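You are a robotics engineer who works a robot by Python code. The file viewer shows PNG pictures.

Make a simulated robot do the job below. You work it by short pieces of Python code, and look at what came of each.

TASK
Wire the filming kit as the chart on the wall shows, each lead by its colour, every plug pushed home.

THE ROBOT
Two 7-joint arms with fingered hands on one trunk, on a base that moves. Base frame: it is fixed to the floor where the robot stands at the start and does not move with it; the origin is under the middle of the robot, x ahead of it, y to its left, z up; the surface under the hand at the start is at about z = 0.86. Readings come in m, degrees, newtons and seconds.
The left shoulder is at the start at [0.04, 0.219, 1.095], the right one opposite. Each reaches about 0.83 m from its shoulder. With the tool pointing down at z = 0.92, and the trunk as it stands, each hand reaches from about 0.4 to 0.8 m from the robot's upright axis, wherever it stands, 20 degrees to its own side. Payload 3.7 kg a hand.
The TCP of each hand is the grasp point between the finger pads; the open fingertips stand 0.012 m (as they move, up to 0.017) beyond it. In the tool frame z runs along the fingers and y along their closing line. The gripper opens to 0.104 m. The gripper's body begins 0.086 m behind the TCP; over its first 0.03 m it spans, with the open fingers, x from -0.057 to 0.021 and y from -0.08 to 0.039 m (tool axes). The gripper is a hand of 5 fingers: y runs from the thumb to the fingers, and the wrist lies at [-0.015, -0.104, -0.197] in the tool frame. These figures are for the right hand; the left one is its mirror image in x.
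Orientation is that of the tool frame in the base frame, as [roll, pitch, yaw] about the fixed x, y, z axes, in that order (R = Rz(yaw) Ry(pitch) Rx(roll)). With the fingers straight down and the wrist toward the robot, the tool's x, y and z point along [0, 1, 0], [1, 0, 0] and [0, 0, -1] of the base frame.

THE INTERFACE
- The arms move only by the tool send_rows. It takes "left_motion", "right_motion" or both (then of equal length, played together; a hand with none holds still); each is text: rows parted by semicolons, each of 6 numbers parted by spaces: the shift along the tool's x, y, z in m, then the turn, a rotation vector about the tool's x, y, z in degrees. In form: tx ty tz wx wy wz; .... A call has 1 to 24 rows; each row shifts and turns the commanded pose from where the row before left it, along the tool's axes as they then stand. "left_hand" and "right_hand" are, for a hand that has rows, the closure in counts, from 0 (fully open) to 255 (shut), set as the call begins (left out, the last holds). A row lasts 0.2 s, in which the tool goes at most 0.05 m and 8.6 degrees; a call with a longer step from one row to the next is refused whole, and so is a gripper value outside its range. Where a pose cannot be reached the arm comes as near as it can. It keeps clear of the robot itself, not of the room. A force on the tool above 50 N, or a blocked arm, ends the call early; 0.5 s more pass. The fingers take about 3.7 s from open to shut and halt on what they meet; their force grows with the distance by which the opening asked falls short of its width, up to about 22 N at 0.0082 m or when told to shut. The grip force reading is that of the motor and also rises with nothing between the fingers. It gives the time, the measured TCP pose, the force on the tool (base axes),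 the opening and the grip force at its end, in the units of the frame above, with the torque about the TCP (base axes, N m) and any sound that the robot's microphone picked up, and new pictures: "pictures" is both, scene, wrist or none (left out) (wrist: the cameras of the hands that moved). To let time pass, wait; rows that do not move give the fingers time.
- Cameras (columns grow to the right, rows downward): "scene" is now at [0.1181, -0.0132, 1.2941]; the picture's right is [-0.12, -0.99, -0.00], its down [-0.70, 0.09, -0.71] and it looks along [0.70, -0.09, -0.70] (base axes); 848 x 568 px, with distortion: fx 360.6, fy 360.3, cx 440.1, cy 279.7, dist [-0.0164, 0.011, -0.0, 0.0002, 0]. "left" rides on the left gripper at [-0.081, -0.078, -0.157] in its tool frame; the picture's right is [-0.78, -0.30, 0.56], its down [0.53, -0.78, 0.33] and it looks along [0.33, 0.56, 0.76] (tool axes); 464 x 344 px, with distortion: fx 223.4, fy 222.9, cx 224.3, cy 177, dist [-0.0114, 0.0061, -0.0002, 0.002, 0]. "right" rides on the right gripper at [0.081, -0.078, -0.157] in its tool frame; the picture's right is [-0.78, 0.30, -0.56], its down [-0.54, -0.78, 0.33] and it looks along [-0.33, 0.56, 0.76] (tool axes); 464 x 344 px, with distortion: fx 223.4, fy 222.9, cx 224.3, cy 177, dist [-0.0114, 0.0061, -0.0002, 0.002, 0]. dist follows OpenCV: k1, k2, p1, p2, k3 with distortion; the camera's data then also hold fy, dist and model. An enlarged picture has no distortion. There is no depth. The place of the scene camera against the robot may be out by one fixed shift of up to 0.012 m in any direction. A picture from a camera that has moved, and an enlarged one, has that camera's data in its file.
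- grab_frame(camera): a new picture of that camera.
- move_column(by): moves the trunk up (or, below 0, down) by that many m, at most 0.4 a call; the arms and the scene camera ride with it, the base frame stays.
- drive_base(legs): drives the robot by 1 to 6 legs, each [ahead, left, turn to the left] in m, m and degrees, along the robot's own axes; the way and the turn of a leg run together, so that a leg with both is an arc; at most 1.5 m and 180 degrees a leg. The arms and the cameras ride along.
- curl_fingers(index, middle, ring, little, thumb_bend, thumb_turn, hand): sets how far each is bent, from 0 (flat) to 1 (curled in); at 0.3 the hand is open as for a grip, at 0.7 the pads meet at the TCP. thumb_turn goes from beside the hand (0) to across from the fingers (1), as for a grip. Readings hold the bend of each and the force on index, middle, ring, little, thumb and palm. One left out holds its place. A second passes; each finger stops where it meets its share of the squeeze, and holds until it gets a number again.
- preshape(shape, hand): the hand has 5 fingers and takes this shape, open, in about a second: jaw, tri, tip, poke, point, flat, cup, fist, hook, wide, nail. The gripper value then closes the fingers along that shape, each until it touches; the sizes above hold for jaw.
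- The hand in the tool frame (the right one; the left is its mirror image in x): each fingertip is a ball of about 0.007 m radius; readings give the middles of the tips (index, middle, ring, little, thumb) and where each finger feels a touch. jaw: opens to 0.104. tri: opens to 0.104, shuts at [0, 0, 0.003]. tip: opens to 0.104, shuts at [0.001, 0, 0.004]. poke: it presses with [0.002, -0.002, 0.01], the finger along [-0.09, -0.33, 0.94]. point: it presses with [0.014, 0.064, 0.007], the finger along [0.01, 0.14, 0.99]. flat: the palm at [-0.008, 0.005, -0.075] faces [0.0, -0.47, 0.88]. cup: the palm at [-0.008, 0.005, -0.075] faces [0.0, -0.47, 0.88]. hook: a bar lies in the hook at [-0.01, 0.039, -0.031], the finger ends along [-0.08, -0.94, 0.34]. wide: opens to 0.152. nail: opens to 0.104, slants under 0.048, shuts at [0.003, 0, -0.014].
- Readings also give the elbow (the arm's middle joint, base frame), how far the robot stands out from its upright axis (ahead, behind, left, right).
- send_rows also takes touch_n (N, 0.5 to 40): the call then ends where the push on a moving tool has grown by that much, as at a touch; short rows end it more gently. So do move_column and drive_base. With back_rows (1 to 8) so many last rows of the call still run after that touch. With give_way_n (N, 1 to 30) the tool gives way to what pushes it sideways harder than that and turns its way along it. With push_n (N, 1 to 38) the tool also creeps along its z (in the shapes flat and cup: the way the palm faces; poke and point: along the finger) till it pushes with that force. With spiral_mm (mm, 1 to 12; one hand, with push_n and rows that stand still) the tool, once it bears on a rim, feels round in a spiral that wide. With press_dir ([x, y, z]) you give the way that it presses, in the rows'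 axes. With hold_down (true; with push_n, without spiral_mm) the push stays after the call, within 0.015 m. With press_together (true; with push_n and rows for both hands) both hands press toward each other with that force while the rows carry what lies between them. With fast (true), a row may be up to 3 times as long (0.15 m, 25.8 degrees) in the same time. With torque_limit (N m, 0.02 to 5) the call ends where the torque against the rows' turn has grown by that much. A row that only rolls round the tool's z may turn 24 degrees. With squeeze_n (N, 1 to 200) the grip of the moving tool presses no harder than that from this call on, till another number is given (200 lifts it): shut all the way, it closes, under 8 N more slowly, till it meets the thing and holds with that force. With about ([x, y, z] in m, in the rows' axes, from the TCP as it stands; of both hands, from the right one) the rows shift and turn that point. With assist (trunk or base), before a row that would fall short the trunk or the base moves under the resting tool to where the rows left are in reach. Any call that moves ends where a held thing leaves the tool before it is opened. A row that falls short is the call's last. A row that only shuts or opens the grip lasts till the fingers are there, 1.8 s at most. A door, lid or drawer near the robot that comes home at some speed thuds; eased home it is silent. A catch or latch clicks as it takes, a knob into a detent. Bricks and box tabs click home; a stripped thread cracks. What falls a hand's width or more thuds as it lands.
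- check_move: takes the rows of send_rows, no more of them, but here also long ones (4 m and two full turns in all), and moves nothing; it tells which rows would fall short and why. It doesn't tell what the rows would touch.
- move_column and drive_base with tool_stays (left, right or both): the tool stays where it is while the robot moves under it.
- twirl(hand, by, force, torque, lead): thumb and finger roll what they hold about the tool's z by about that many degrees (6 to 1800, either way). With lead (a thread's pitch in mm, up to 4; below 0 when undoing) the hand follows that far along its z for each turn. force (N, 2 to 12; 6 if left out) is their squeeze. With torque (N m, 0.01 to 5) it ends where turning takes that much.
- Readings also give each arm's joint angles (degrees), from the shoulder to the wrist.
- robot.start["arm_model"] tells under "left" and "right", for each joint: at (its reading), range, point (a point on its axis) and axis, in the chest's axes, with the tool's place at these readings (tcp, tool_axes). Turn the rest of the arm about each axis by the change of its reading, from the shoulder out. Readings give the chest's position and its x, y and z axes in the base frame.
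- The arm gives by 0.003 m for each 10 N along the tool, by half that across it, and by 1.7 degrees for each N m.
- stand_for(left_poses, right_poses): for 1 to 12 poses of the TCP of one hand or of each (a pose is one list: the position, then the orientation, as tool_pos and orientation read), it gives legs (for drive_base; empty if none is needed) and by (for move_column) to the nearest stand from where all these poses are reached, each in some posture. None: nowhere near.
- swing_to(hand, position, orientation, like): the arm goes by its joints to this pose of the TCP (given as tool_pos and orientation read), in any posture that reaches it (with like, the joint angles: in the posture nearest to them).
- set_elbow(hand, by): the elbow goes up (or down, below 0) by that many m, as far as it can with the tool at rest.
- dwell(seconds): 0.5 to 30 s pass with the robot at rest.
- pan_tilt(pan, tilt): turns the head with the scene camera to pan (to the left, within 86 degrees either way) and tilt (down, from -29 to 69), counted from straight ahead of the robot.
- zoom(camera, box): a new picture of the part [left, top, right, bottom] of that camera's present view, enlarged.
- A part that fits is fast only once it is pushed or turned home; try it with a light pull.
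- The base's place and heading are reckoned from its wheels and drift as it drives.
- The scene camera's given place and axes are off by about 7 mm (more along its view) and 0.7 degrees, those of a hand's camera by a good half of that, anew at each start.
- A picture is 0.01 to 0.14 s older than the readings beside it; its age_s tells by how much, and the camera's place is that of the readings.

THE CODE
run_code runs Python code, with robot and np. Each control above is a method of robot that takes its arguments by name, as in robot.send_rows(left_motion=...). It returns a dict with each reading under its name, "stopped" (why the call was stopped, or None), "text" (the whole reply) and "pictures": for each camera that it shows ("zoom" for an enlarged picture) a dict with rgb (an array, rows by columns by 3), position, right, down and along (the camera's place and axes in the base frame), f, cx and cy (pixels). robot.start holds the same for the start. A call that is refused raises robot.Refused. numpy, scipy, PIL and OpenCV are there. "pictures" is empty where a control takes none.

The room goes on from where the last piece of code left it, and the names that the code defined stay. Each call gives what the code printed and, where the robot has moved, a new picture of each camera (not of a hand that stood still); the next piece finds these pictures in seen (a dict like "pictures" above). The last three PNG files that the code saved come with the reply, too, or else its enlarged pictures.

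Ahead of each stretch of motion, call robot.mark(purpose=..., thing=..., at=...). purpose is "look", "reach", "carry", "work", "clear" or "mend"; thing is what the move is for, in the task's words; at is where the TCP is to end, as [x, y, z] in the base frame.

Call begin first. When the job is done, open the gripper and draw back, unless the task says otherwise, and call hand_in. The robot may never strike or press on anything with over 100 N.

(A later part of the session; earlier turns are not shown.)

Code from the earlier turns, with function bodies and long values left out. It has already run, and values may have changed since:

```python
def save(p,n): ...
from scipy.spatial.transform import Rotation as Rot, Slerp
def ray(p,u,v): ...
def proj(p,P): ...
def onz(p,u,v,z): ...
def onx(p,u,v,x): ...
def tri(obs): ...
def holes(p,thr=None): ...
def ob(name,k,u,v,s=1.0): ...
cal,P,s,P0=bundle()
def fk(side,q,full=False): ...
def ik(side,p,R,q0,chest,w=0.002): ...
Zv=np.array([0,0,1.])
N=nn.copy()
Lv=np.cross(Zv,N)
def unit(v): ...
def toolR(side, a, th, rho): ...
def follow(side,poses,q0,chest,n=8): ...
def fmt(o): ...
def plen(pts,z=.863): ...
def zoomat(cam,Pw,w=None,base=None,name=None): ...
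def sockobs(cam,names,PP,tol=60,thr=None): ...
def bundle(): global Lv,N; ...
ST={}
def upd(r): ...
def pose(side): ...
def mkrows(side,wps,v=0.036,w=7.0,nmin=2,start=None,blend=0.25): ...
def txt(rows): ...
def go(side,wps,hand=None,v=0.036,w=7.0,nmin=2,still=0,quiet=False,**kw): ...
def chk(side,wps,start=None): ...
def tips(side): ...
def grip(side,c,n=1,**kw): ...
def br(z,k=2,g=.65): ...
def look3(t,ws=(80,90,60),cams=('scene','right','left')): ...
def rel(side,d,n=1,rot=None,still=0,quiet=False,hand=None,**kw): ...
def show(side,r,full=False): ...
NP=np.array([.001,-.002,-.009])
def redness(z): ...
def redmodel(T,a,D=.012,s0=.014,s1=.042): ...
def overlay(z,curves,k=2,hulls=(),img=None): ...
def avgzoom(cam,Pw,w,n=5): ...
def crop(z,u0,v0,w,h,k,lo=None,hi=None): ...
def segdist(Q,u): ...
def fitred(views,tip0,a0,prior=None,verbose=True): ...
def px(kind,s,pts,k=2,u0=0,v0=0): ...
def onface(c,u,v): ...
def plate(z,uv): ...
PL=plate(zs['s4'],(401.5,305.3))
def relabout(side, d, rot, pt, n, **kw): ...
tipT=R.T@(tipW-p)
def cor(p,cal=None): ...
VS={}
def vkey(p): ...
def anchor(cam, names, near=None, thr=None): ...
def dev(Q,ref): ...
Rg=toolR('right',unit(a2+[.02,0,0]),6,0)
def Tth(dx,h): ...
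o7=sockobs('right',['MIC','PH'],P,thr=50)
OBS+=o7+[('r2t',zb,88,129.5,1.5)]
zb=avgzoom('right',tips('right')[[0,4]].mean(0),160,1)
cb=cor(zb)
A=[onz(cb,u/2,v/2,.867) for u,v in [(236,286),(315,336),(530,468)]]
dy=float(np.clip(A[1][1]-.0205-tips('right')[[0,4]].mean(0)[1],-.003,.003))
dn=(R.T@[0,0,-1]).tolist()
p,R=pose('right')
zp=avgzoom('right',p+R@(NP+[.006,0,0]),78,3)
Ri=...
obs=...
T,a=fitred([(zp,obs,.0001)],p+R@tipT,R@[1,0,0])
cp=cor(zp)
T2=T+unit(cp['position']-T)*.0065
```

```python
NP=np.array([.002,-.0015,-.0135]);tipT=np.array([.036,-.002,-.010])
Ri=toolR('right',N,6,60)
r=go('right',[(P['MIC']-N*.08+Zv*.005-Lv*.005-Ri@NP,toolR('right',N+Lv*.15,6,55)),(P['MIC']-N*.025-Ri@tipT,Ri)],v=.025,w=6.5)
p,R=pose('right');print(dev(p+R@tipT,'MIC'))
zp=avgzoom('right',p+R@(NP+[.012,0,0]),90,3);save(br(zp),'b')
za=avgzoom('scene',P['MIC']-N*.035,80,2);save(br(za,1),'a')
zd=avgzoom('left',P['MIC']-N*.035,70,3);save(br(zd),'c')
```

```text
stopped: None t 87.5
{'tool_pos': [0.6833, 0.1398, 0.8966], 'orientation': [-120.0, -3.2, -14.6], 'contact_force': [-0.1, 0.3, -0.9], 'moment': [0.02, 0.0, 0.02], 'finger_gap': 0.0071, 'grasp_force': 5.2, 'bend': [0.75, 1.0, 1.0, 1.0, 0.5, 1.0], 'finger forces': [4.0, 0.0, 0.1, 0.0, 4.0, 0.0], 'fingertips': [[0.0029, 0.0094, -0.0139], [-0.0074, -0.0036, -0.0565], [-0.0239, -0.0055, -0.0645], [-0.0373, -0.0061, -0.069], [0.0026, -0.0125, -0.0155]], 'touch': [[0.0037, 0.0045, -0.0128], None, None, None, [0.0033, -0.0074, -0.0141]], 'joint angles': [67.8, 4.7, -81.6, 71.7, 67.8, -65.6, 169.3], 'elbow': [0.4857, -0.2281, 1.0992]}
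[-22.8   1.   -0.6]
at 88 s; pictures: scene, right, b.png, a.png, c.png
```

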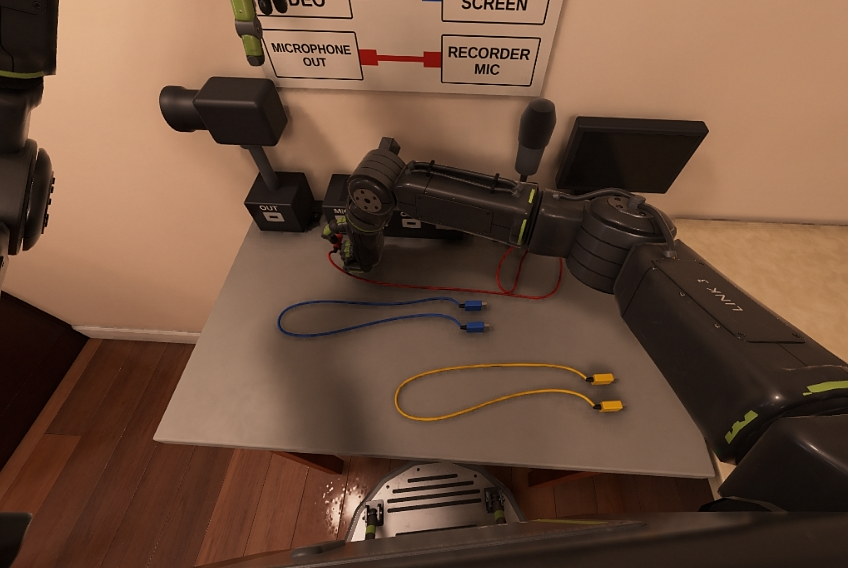

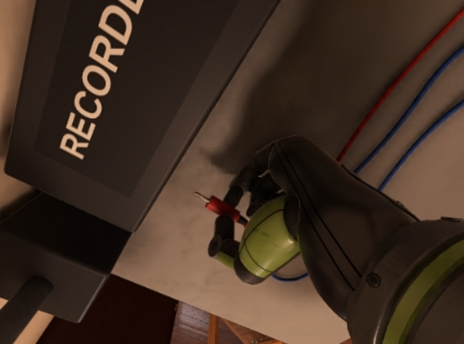

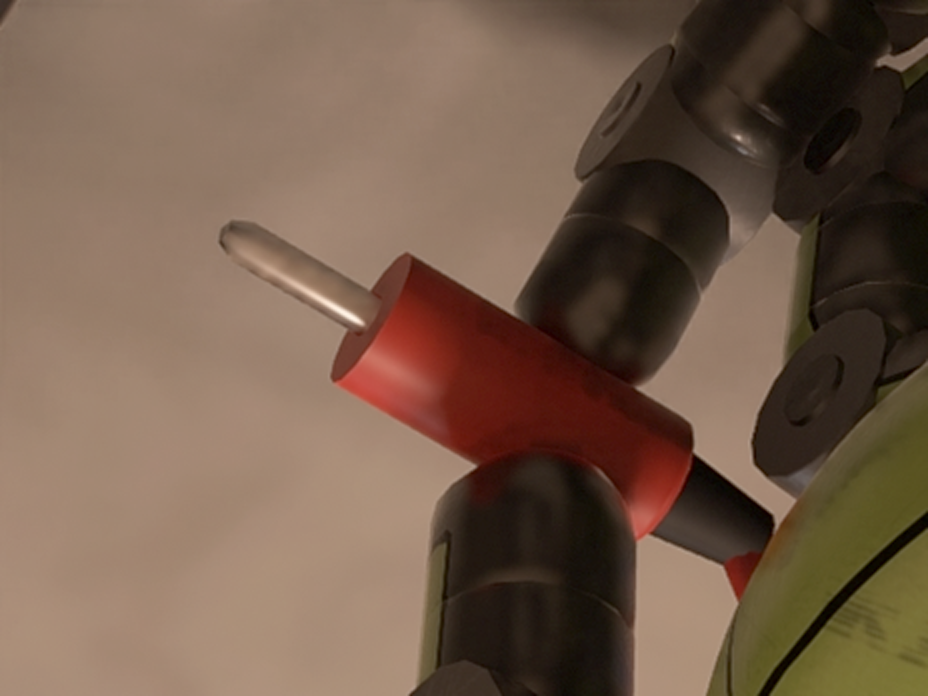

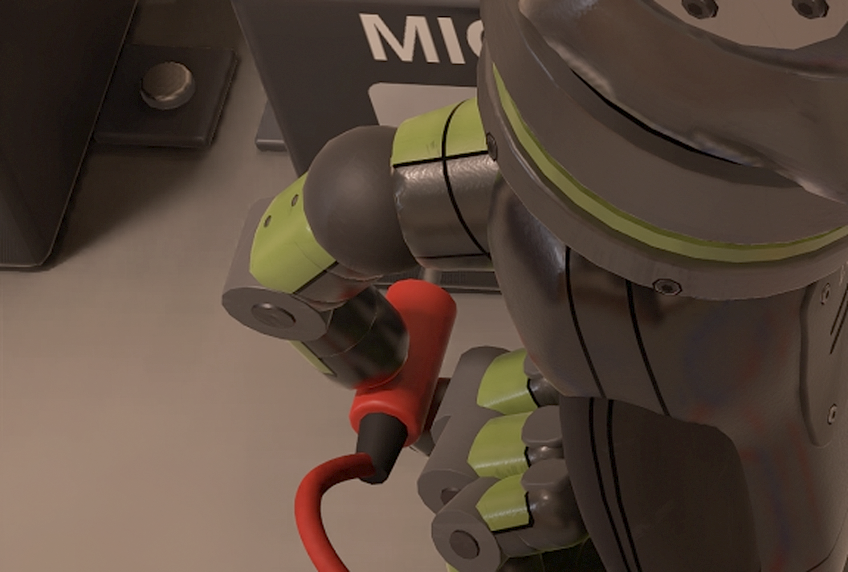

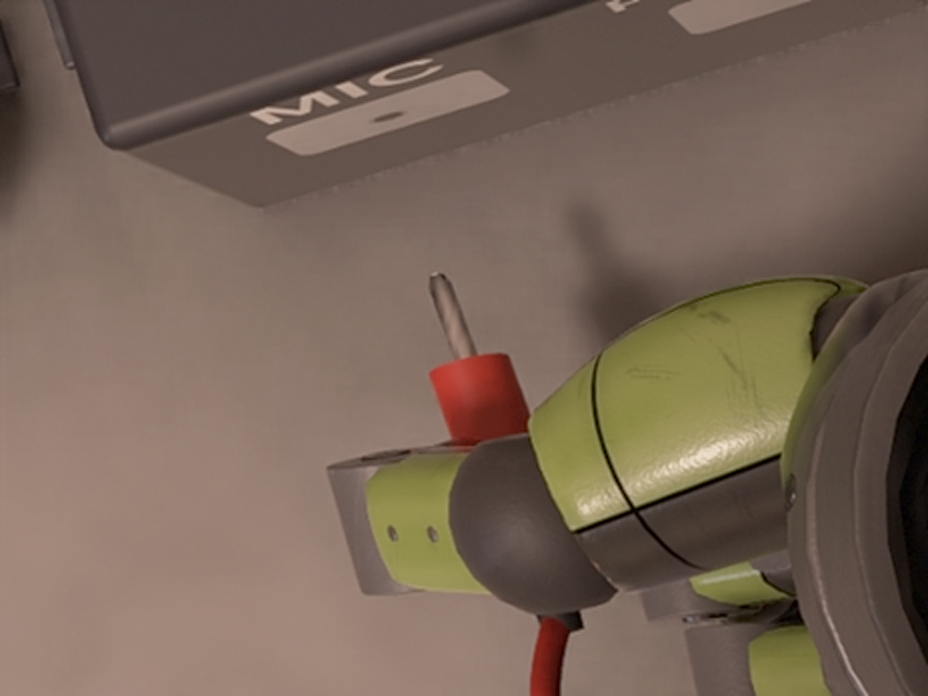

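```python
def anchor1(z,Pw,u,v):
    k=vkey(z);VS.pop(k,None);o,d=ray(cor(z),u,v);VS[k]=(np.eye(3)-np.outer(d,d))@(Pw-o);print('shift',VS[k]*1000)
o6=anchor('scene',['cOUT','CAM'],'MIC')
anchor1(zd,P['MIC'],193.8,58.3)
vb=px('rim',3,[(408,253),(388,266),(371,289),(347,332),(335,360),(335,381),(352,368),(380,328),(400,293),(410,268)])+px('pt',0,[(224,232)])+px('sil',0,[(430,266),(510,314),(670,410),(355,393),(465,457)])
va=px('rim',3,[(392,286),(415,279),(440,286),(454,303)],1)+px('sil',0,[(448,345),(432,400)],1)+px('pt',.052,[(371,469)],1)+px('line',0,[(432,274)],1)
vd=px('pt',0,[(436,274)])+px('rim',3,[(432,371),(470,356),(505,353)])+px('sil',0,[(436,395),(450,435),(515,372),(528,408)])+px('line',0,[(464,355)])
T,a=fitred([(zp,vb,.01),(za,va,.0003),(zd,vd,.0002)],p+R@tipT,N)
print(dev(T,'MIC'),np.degrees([a@Lv,a[2]]),R.T@(T-p),R.T@a)
save(overlay(za,redmodel(T,a)+[P['MIC']+PL],1,[(3,4)]),'a')
```

```text
scene cOUT resid [ 3.6 -4.9] 1894
scene CAM resid [ 3.  -3.9] 2336
view shift mm [-0.7018  0.5705 -0.2623]
shift [-1.3162  0.5903 -0.2247]
res [-0.   0.4 -0.7 -0.2 -0.9 -0.7 -0.1 -0.1 -0.  -0.2  0.1 -0.5 -0.7 -0.  -1.   0.1  0.1 -0.1 -0.1 -0.1  0.2 -0.1  0.1 -0.6  0.3  0.8 -1.7 -0.2  0.1 -0.2  1.4
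  0.8 -0.1  0.  -0.  -0.2 -0.4 -0.4  0.4  0.3 -0.3 -0.3 -0.3 -0.4 -0.5] sd deg [0.3 0.5]
[-23.6   1.8  -2. ] [ 0.2295 -3.6419] [ 0.035  -0.0012 -0.0087] [0.9879 0.0534 0.1453]
at 88 s; pictures: a.png
```

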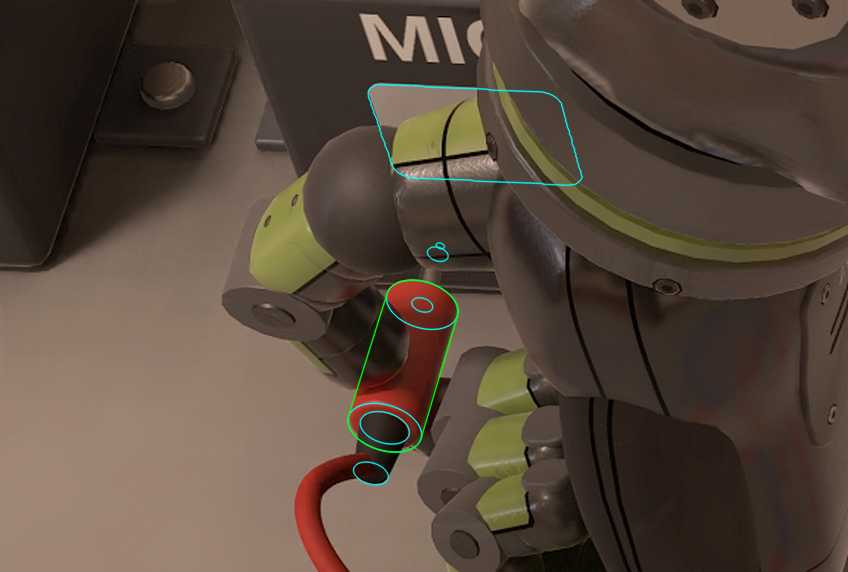

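```python
def rotto(a,b):
    c=np.cross(a,b);return np.degrees(unit(c)*np.arcsin(np.linalg.norm(c)))
r=relabout('right',P['MIC']-N*.004-T,rotto(a,N),T,5)
p,R=pose('right')
za=avgzoom('scene',P['MIC']-N*.025,80,2);o6=anchor('scene',['cOUT','CAM'],'MIC')
save(overlay(za,redmodel(P['MIC']-N*.004,N)+[P['MIC']+PL],2,[(3,4)])[200:1000,400:1300],'a')
zd=avgzoom('left',P['MIC']-N*.015,70,3);save(crop(zd,130,80,200,180,4),'c')
```

```text
stopped: None t 89.5
{'tool_pos': [0.701, 0.1348, 0.8976], 'orientation': [-119.6, -6.5, -15.1], 'contact_force': [0.3, -0.8, -0.8], 'moment': [0.02, -0.01, 0.02], 'finger_gap': 0.0079, 'grasp_force': 4.9, 'bend': [0.75, 1.0, 1.0, 1.0, 0.5, 1.0], 'finger forces': [4.4, 0.0, 0.1, 0.0, 4.5, 0.1], 'fingertips': [[0.0036, 0.0091, -0.0147], [-0.0074, -0.0036, -0.0565], [-0.0239, -0.0055, -0.0645], [-0.0373, -0.0061, -0.069], [0.0026, -0.0125, -0.0155]], 'touch': [[0.0033, 0.0036, -0.0133], None, None, None, [0.0033, -0.0073, -0.0147]], 'joint angles': [69.1, 4.6, -83.1, 69.8, 66.6, -63.2, 168.6], 'elbow': [0.4873, -0.2259, 1.1047]}
scene cOUT resid [ 3.1 -4.8] 1891
scene CAM resid [ 1.9 -4.2] 2097
view shift mm [-0.8095  0.4199 -0.198 ]
at 90 s; pictures: scene, right, a.png, c.png
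```

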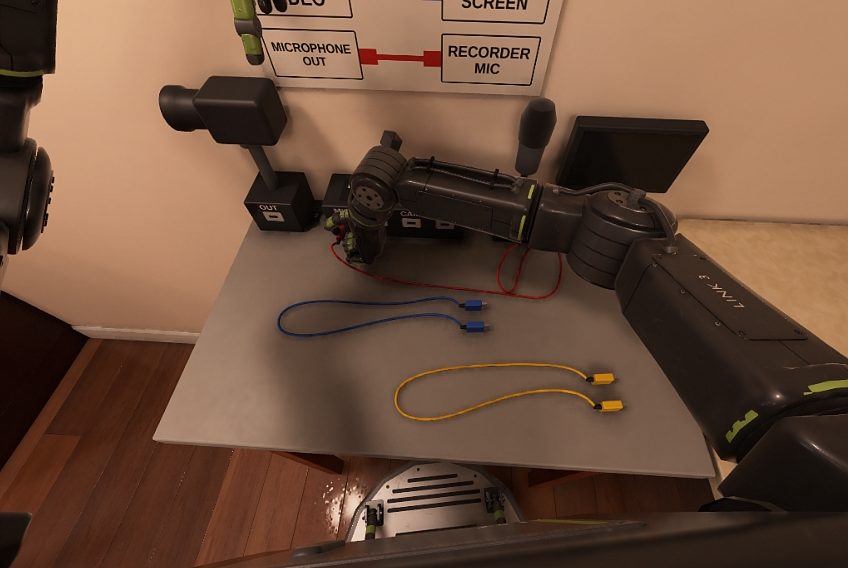

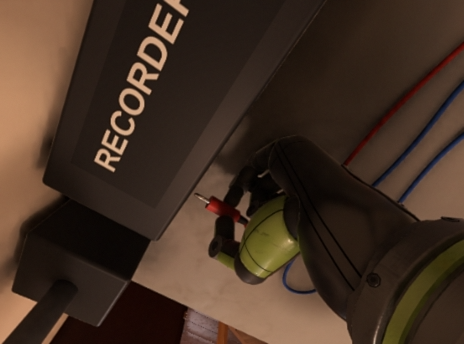

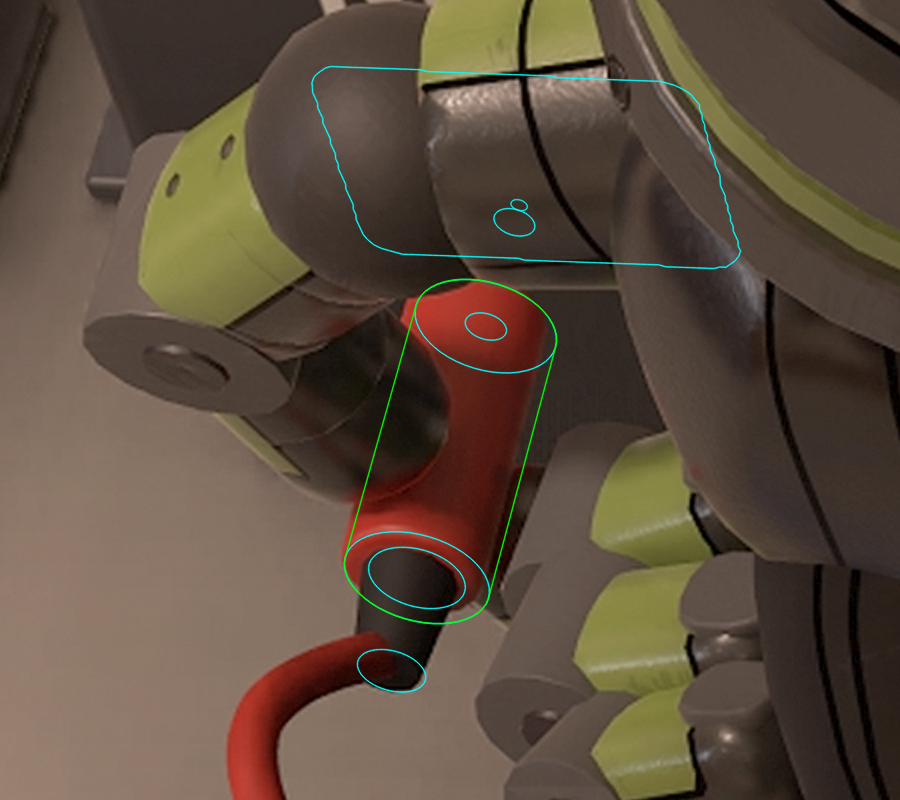

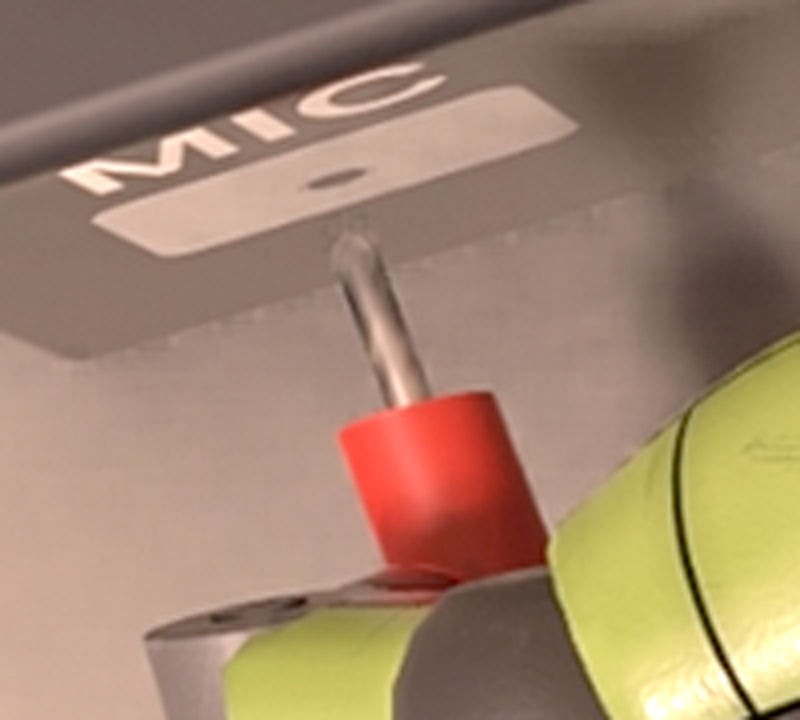

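```python
robot.mark(purpose='work',thing='red plug into recorder MIC',at=(p+N*.018).tolist())
r=go('right',[(p+N*.002-Lv*.0005-Zv*.0004,R),(p+N*.010-Lv*.0005-Zv*.0004,R)],v=.003,touch_n=3)
zd=avgzoom('left',P['MIC']-N*.015,70,3);save(crop(zd,130,80,200,180,4),'c')
za=avgzoom('scene',P['MIC']-N*.025,80,2);o6=anchor('scene',['cOUT','CAM'],'MIC')
save(overlay(za,redmodel(P['MIC']+N*.006,N)+[P['MIC']+PL],2,[(3,4)])[200:1000,400:1300],'a')
```

```text
stopped: None t 90.7
{'tool_pos': [0.7106, 0.1332, 0.8976], 'orientation': [-119.6, -6.5, -15.2], 'contact_force': [-0.9, -0.4, -0.6], 'moment': [-0.01, -0.03, -0.04], 'finger_gap': 0.0079, 'grasp_force': 5.1, 'bend': [0.75, 1.0, 1.0, 1.0, 0.5, 1.0], 'finger forces': [4.5, 0.0, 0.0, 0.0, 4.2, 0.1], 'fingertips': [[0.0036, 0.0091, -0.0147], [-0.0074, -0.0036, -0.0565], [-0.0239, -0.0055, -0.0645], [-0.0373, -0.0061, -0.069], [0.0026, -0.0125, -0.0155]], 'touch': [[0.0044, 0.0042, -0.014], None, None, None, [0.0028, -0.0067, -0.014]], 'joint angles': [69.1, 4.0, -82.6, 67.4, 67.4, -62.9, 166.4], 'elbow': [0.4892, -0.2235, 1.1054]}
scene cOUT resid [ 2.5 -4.6] 1891
scene CAM resid [ 2. -4.] 2085
view shift mm [-0.6862  0.4371 -0.2619]
at 91 s; pictures: scene, right, c.png, a.png
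```

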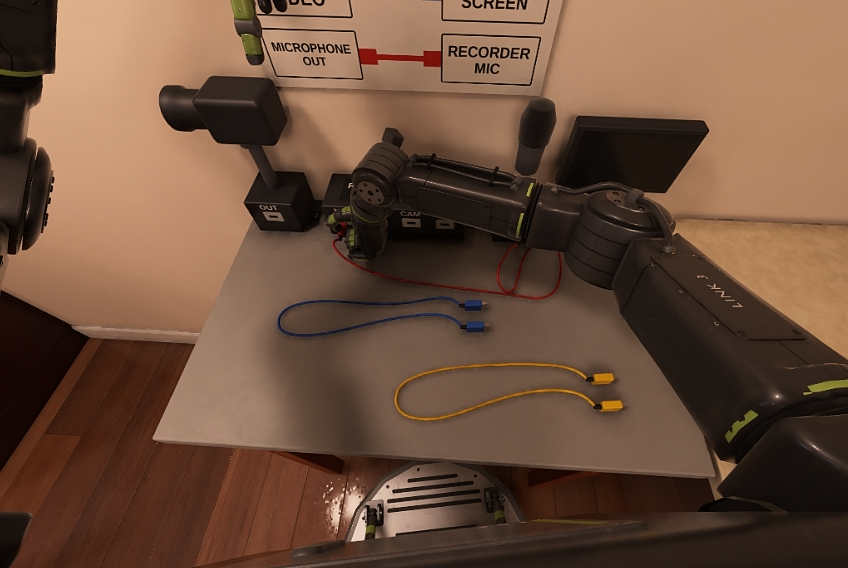

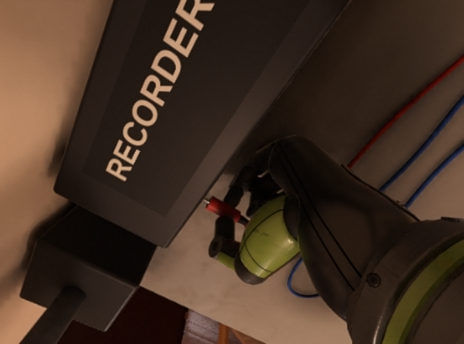

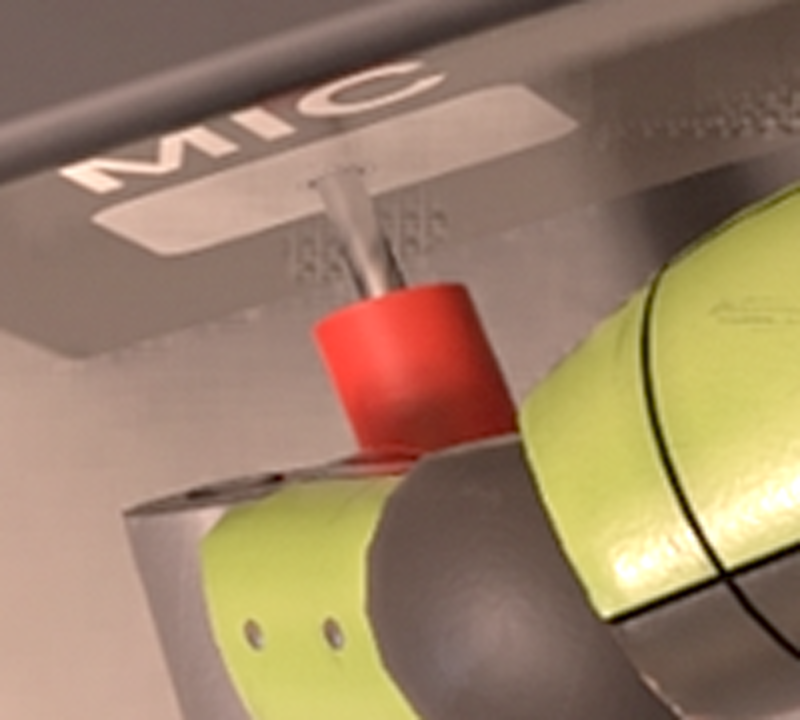

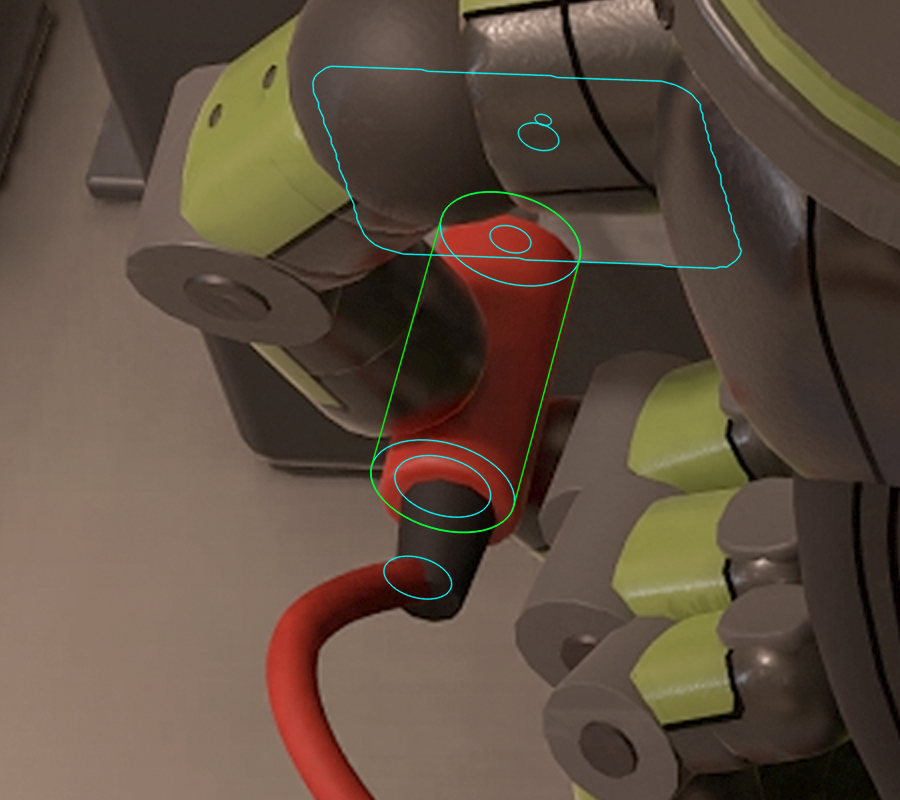

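```python
p,R=pose('right')
rows=[np.r_[R.T@(Lv*.0008+Zv*.0003),0,0,0],np.zeros(6)]+[np.r_[R.T@(N*.0035),0,0,0]]*4
r=upd(robot.send_rows(right_motion=txt(rows),squeeze_n=12,touch_n=16));show('right',r)
zd=avgzoom('left',P['MIC']-N*.015,70,3);save(crop(zd,130,80,200,180,4),'c')
za=avgzoom('scene',P['MIC']-N*.025,80,2);o6=anchor('scene',['cOUT','CAM'],'MIC')
save(overlay(za,redmodel(P['MIC']+N*.014,N)+[P['MIC']+PL],2,[(3,4)])[200:1000,400:1300],'a')
```

```text
stopped: None t 92.3
{'tool_pos': [0.72, 0.1319, 0.8966], 'orientation': [-119.7, -6.3, -14.9], 'contact_force': [-10.5, -0.8, -0.2], 'moment': [0.02, -0.04, -0.15], 'finger_gap': 0.0064, 'grasp_force': 12.5, 'bend': [0.75, 1.0, 1.0, 1.0, 0.5, 1.0], 'finger forces': [10.6, 0.1, 0.0, 0.0, 9.0, 0.0], 'fingertips': [[0.0054, 0.0096, -0.0146], [-0.0081, -0.0016, -0.0581], [-0.0249, -0.0037, -0.0647], [-0.037, -0.0059, -0.0696], [0.0011, -0.012, -0.0161]], 'touch': [[0.0047, 0.0053, -0.0129], None, None, None, [0.0012, -0.0075, -0.0137]], 'joint angles': [69.2, 2.8, -81.7, 63.4, 68.7, -62.7, 163.1], 'elbow': [0.4879, -0.216, 1.1059]}
scene cOUT resid [ 3.6 -5.2] 1888
view shift mm [-0.737   0.5947 -0.4247]
at 92 s; pictures: scene, right, c.png, a.png
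```

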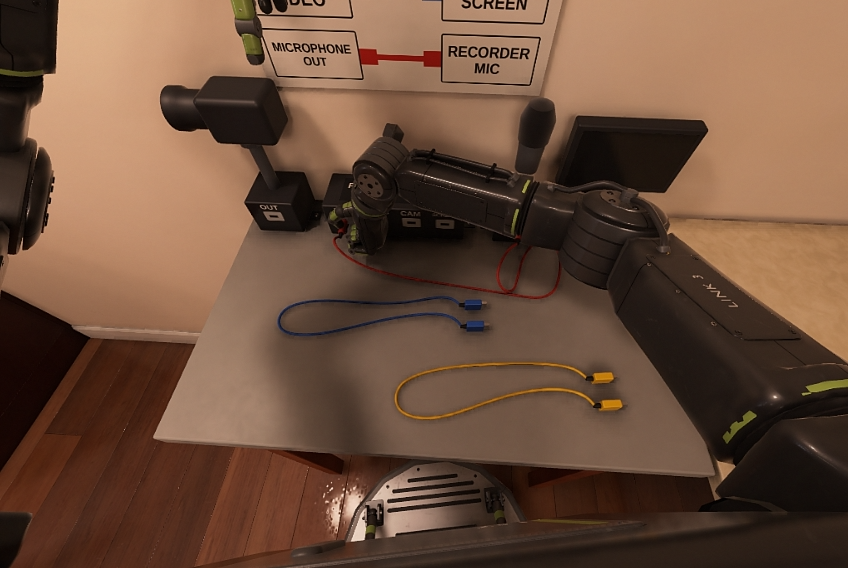

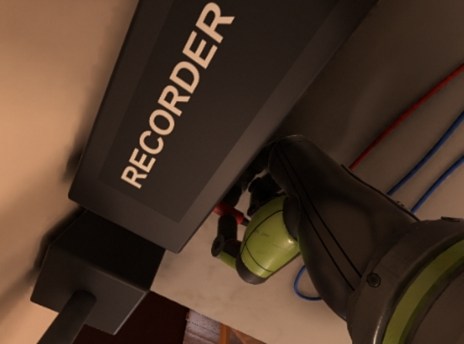

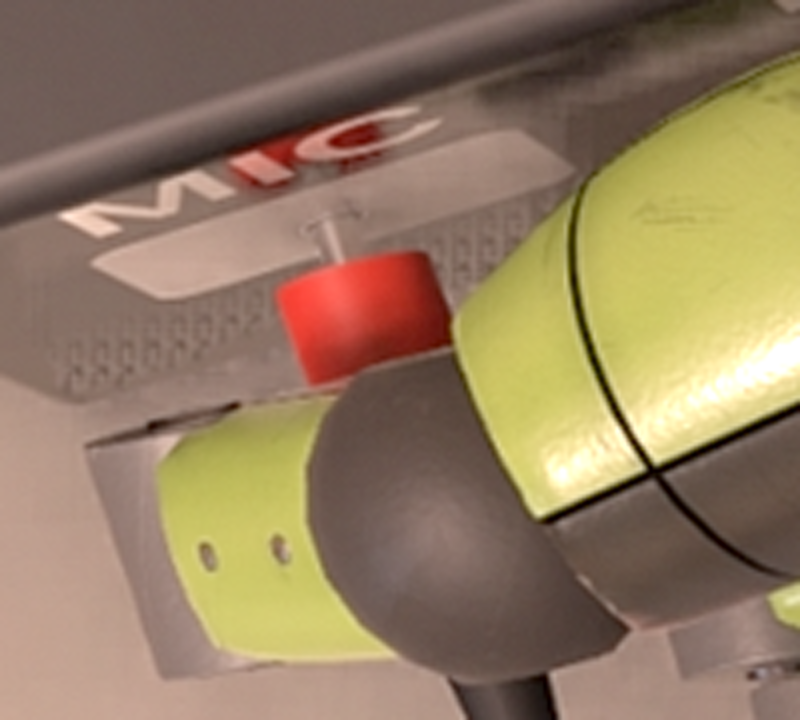

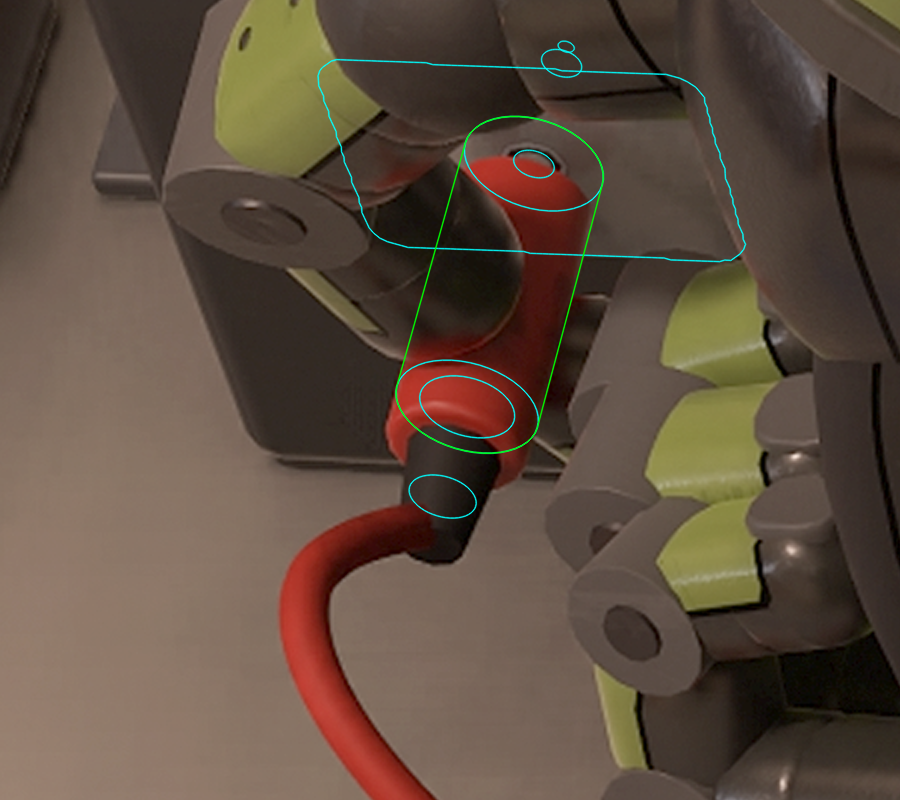

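```python
p,R=pose('right')
rows=[np.zeros(6)]+[np.r_[R.T@(N*.003+Zv*.0002),0,0,0]]*2
r=upd(robot.send_rows(right_motion=txt(rows),squeeze_n=20,touch_n=10));show('right',r)
zd=avgzoom('left',P['MIC']-N*.015,70,3);save(crop(zd,130,80,200,180,4),'c')
za=avgzoom('scene',P['MIC']-N*.025,80,2);o6=anchor('scene',['cOUT','CAM'],'MIC')
save(overlay(za,redmodel(P['MIC']+N*.014,N)+[P['MIC']+PL],2,[(3,4)])[200:1000,400:1300],'a')
```

```text
stopped: None t 93.3
{'tool_pos': [0.7252, 0.1312, 0.8983], 'orientation': [-119.6, -6.3, -15.1], 'contact_force': [-14.2, -0.9, -0.5], 'moment': [0.02, -0.04, -0.19], 'finger_gap': 0.0053, 'grasp_force': 19.8, 'bend': [0.75, 1.0, 1.0, 1.0, 0.5, 1.0], 'finger forces': [19.4, 0.1, 0.1, 0.1, 17.7, 0.0], 'fingertips': [[0.0037, 0.0096, -0.0137], [-0.0079, -0.0017, -0.0592], [-0.0249, -0.0037, -0.0647], [-0.037, -0.0059, -0.0696], [0.0005, -0.011, -0.0164]], 'touch': [[0.0029, 0.0049, -0.0118], None, None, None, [0.0009, -0.0057, -0.0143]], 'joint angles': [69.4, 2.1, -81.3, 61.4, 69.4, -62.6, 161.5], 'elbow': [0.4887, -0.213, 1.1071]}
['heard: snap']
scene cOUT resid [ 3.1 -4.9] 1892
view shift mm [-0.6914  0.564  -0.3957]
at 93 s; pictures: scene, right, c.png, a.png
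```

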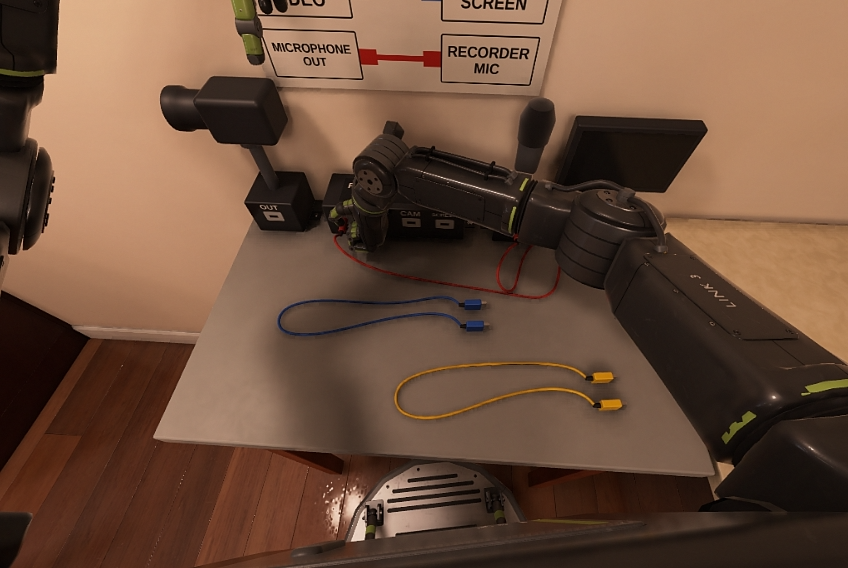

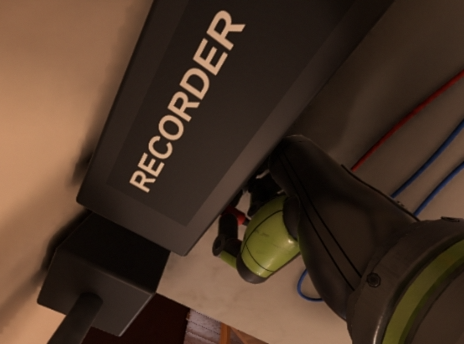

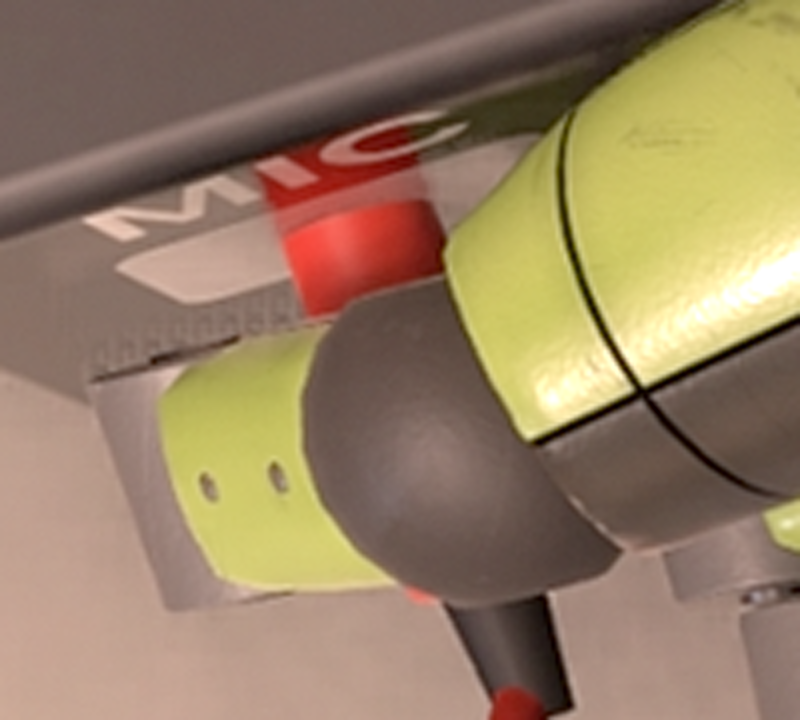

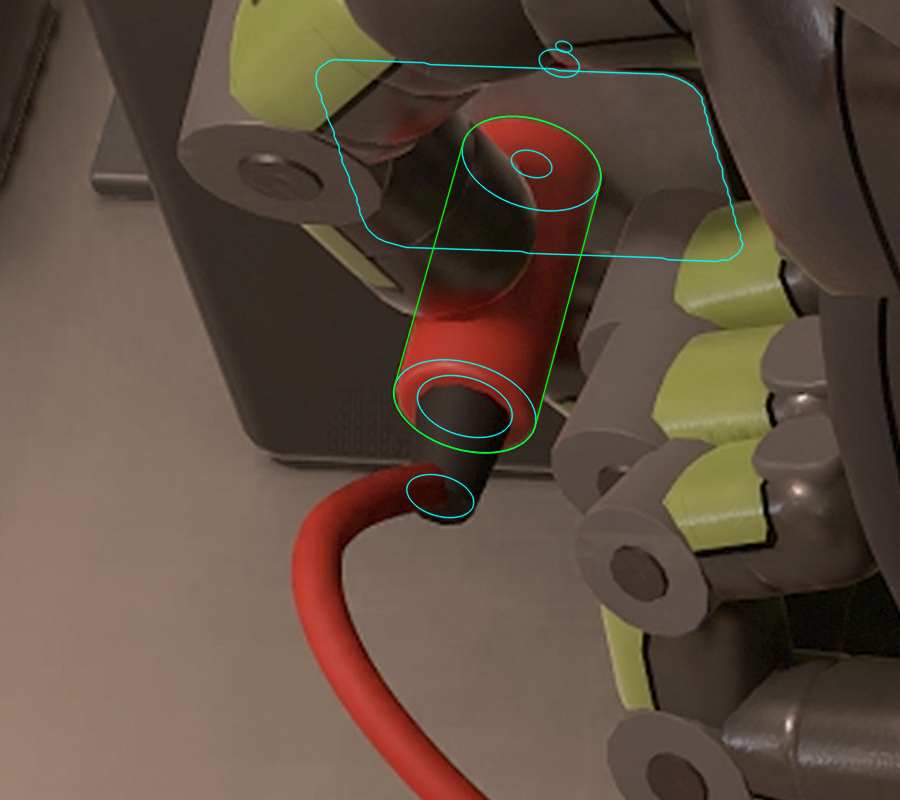

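```python
r=rel('right',-N*.008,3,still=2,squeeze_n=5)
za=avgzoom('scene',P['MIC']-N*.025,80,2);o6=anchor('scene',['cOUT','CAM'],'MIC')
save(overlay(za,redmodel(P['MIC']+N*.014,N)+[P['MIC']+PL],2,[(3,4)])[200:1000,400:1300],'a')
def followB(side,poses,q0,base,hd,n=5):
    Q=Rot.from_euler('z',hd,degrees=True).as_matrix()
    out=follow(side,[(Q.T@(a-base),Q.T@b) for a,b in poses],q0,np.zeros(3),n)
    return [o[:4]+((Q@o[4]+base).round(2),) for o in out]
for hd,dx,dy in [(-10,0,0),(-18,0,0),(-18,-.02,-.03)]:
    print('heading',hd,dx,dy);q=ST['left_joint angles']
    for s_,pp in [('VID',[.555,-.095,.875]),('SCR',[.515,-.095,.875]),('CAM',[.41,-.27,.875]),('cOUT',[.37,-.27,.875])]:
        Rl=toolR('left',[-.07,-1,0],30,0);Ri_=toolR('left',N,30,86)
        o=followB('left',[(np.array(pp)+[0,0,.05],Rl),(np.array(pp),Rl),(P[s_]-N*.06+Zv*.02,Ri_),(P[s_]-N*.012,Ri_)],q,np.array(ST['chest position'])+[dx,dy,0],hd,3)
        print(' ',s_,*['\n     '+fmt(x) for x in o]);q=o[-1][0]
```

```text
stopped: None t 94.7
{'tool_pos': [0.7233, 0.1307, 0.8991], 'orientation': [-119.7, -6.6, -15.2], 'contact_force': [0.4, -1.4, -0.6], 'mean force': [-1.22, -1.22, 0.43], 'moment': [0.03, 0.0, -0.01], 'finger_gap': 0.0065, 'grasp_force': 5.2, 'bend': [0.75, 1.0, 1.0, 1.0, 0.5, 1.0], 'finger forces': [5.5, 0.0, 0.1, 0.0, 6.2, 0.1], 'fingertips': [[0.0037, 0.0096, -0.0137], [-0.008, -0.0025, -0.0577], [-0.0249, -0.0037, -0.0647], [-0.037, -0.0059, -0.0696], [0.0037, -0.0112, -0.016]], 'touch': [[0.0026, 0.0038, -0.0126], None, None, None, [0.002, -0.0072, -0.0125]], 'joint angles': [69.2, 2.9, -81.4, 63.5, 68.3, -62.8, 163.1], 'elbow': [0.4882, -0.2154, 1.1079]}
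scene cOUT resid [ 3.3 -5.2] 1897
view shift mm [-0.6886  0.6298 -0.3542]
heading -10 0 0
  VID 
     [32, 23, -57, 124, 13, -82, 84] e0.0 r0.0 w0.0 elb[0.41 0.29 0.97] 
     [27, 25, -59, 119, 8, -73, 85] e0.0 r0.0 w0.0 elb[0.39 0.3  0.96] 
     [24, -23, -36, 76, 12, -62, 159] e0.0 r0.0 w0.0 elb[0.34 0.06 0.97] 
     [33, -22, -34, 61, 19, -54, 156] e0.0 r0.0 w0.0 elb[0.38 0.05 0.99]
  SCR 
     [38, 26, -69, 130, 11, -85, 97] e0.0 r0.0 w0.0 elb[0.43 0.3  0.99] 
     [33, 28, -72, 125, 5, -77, 98] e0.0 r0.0 w0.0 elb[0.41 0.31 0.98] 
     [16, 18, -22, 109, 48, -71, 151] e0.0 r0.0 w0.0 elb[0.35 0.28 0.93] 
     [22, 16, -24, 96, 50, -67, 145] e0.0 r0.0 w0.0 elb[0.37 0.27 0.94]
  CAM 
     [43, -10, -87, 108, 1, -98, 111] e0.0 r0.0 w0.0 elb[0.43 0.1  1.  ] 
     [40, -7, -91, 103, -2, -91, 114] e0.0 r0.0 w0.0 elb[0.42 0.12 0.98] 
     [16, 32, -23, 109, 60, -64, 149] e0.0 r0.0 w0.0 elb[0.35 0.35 0.96] 
     [23, 28, -25, 96, 62, -62, 142] e0.0 r0.0 w0.0 elb[0.39 0.32 0.97]
  cOUT 
     [42, -13, -91, 109, -1, -103, 115] e0.0 r0.0 w0.0 elb[0.41 0.09 0.99] 
     [39, -10, -96, 105, -4, -95, 118] e0.0 r0.0 w0.0 elb[0.41 0.1  0.98] 
     [16, 68, -26, 85, 117, -55, 105] e0.0 r0.0 w0.0 elb[0.33 0.49 1.1 ] 
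     [28, 58, -31, 71, 111, -61, 103] e0.0 r0.0 w0.0 elb[0.38 0.45 1.07]
heading -18 0 0
  VID 
     [27, 30, -52, 130, 11, -84, 88] e0.0 r0.0 w0.0 elb[0.44 0.3  0.98] 
     [22, 31, -55, 125, 5, -75, 90] e0.0 r0.0 w0.0 elb[0.42 0.3  0.97] 
     [20, -22, -26, 84, 7, -65, 156] e0.0 r0.0 w0.0 elb[0.33 0.04 0.95] 
     [28, -21, -22, 71, 12, -59, 153] e0.0 r0.0 w0.0 elb[0.37 0.04 0.97]
  SCR 
     [24, 28, -55, 136, 5, -89, 90] e0.0 r0.0 w0.0 elb[0.42 0.29 0.96] 
     [19, 30, -58, 130, -1, -79, 92] e0.0 r0.0 w0.0 elb[0.4  0.31 0.96] 
     [7, 16, -8, 115, 45, -76, 147] e0.0 r0.0 w0.0 elb[0.34 0.25 0.92] 
     [13, 15, -9, 103, 47, -73, 142] e0.0 r0.0 w0.0 elb[0.37 0.24 0.93]
  CAM 
     [35, -6, -79, 112, -7, -102, 106] e0.0 r0.0 w0.0 elb[0.42 0.09 0.97] 
     [33, -3, -83, 107, -10, -94, 110] e0.0 r0.0 w0.0 elb[0.41 0.12 0.96] 
     [4, 29, -5, 115, 57, -71, 146] e0.0 r0.0 w0.0 elb[0.35 0.33 0.94] 
     [11, 27, -7, 103, 58, -69, 140] e0.0 r0.0 w0.0 elb[0.37 0.31 0.95]
  cOUT 
     [33, -9, -84, 113, -11, -106, 108] e0.0 r0.0 w0.0 elb[0.4  0.08 0.96] 
     [31, -6, -88, 108, -13, -98, 113] e0.0 r0.0 w0.0 elb[0.4  0.1  0.95] 
     [12, 89, -45, 90, 153, -40, 83] e0.0 r0.0 w0.0 elb[0.38 0.49 1.2 ] 
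     [23, 76, -45, 77, 138, -47, 92] e0.0 r0.0 w0.0 elb[0.4  0.48 1.14]
heading -18 -0.02 -0.03
  VID 
     [24, 35, -46, 131, 15, -80, 84] e0.0 r0.0 w0.0 elb[0.41 0.29 0.98] 
     [19, 35, -48, 125, 10, -71, 85] e0.0 r0.0 w0.0 elb[0.39 0.3  0.97] 
     [19, -20, -22, 88, 10, -68, 152] e0.0 r0.0 w0.0 elb[0.31 0.02 0.95] 
     [27, -19, -18, 74, 15, -62, 148] e0.0 r0.0 w0.0 elb[0.35 0.02 0.96]
  SCR 
     [22, 35, -50, 137, 10, -84, 88] e0.0 r0.0 w0.0 elb[0.4  0.29 0.98] 
     [17, 36, -53, 131, 4, -74, 90] e0.0 r0.0 w0.0 elb[0.38 0.3  0.97] 
     [8, 22, -7, 113, 52, -74, 146] e0.0 r0.0 w0.0 elb[0.34 0.26 0.93] 
     [15, 21, -8, 100, 53, -70, 140] e0.0 r0.0 w0.0 elb[0.36 0.24 0.94]
  CAM 
     [35, 1, -77, 117, -6, -101, 104] e0.0 r0.0 w0.0 elb[0.41 0.09 0.96] 
     [33, 4, -81, 112, -9, -93, 108] e0.0 r0.0 w0.0 elb[0.4  0.11 0.95] 
     [5, 35, -4, 111, 64, -67, 143] e0.0 r0.0 w0.0 elb[0.33 0.33 0.96] 
     [13, 32, -8, 98, 65, -66, 137] e0.0 r0.0 w0.0 elb[0.37 0.3  0.96]
  cOUT 
     [33, -3, -82, 119, -9, -106, 107] e0.0 r0.0 w0.0 elb[0.39 0.09 0.96] 
     [31, 1, -86, 114, -12, -98, 111] e0.0 r0.0 w0.0 elb[0.39 0.1  0.95] 
     [7, 85, -34, 80, 148, -48, 84] e0.0 r0.0 w0.0 elb[0.36 0.46 1.18] 
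     [23, 72, -38, 66, 133, -57, 90] e0.0 r0.0 w0.0 elb[0.39 0.43 1.12]
at 95 s; pictures: scene, a.png
```

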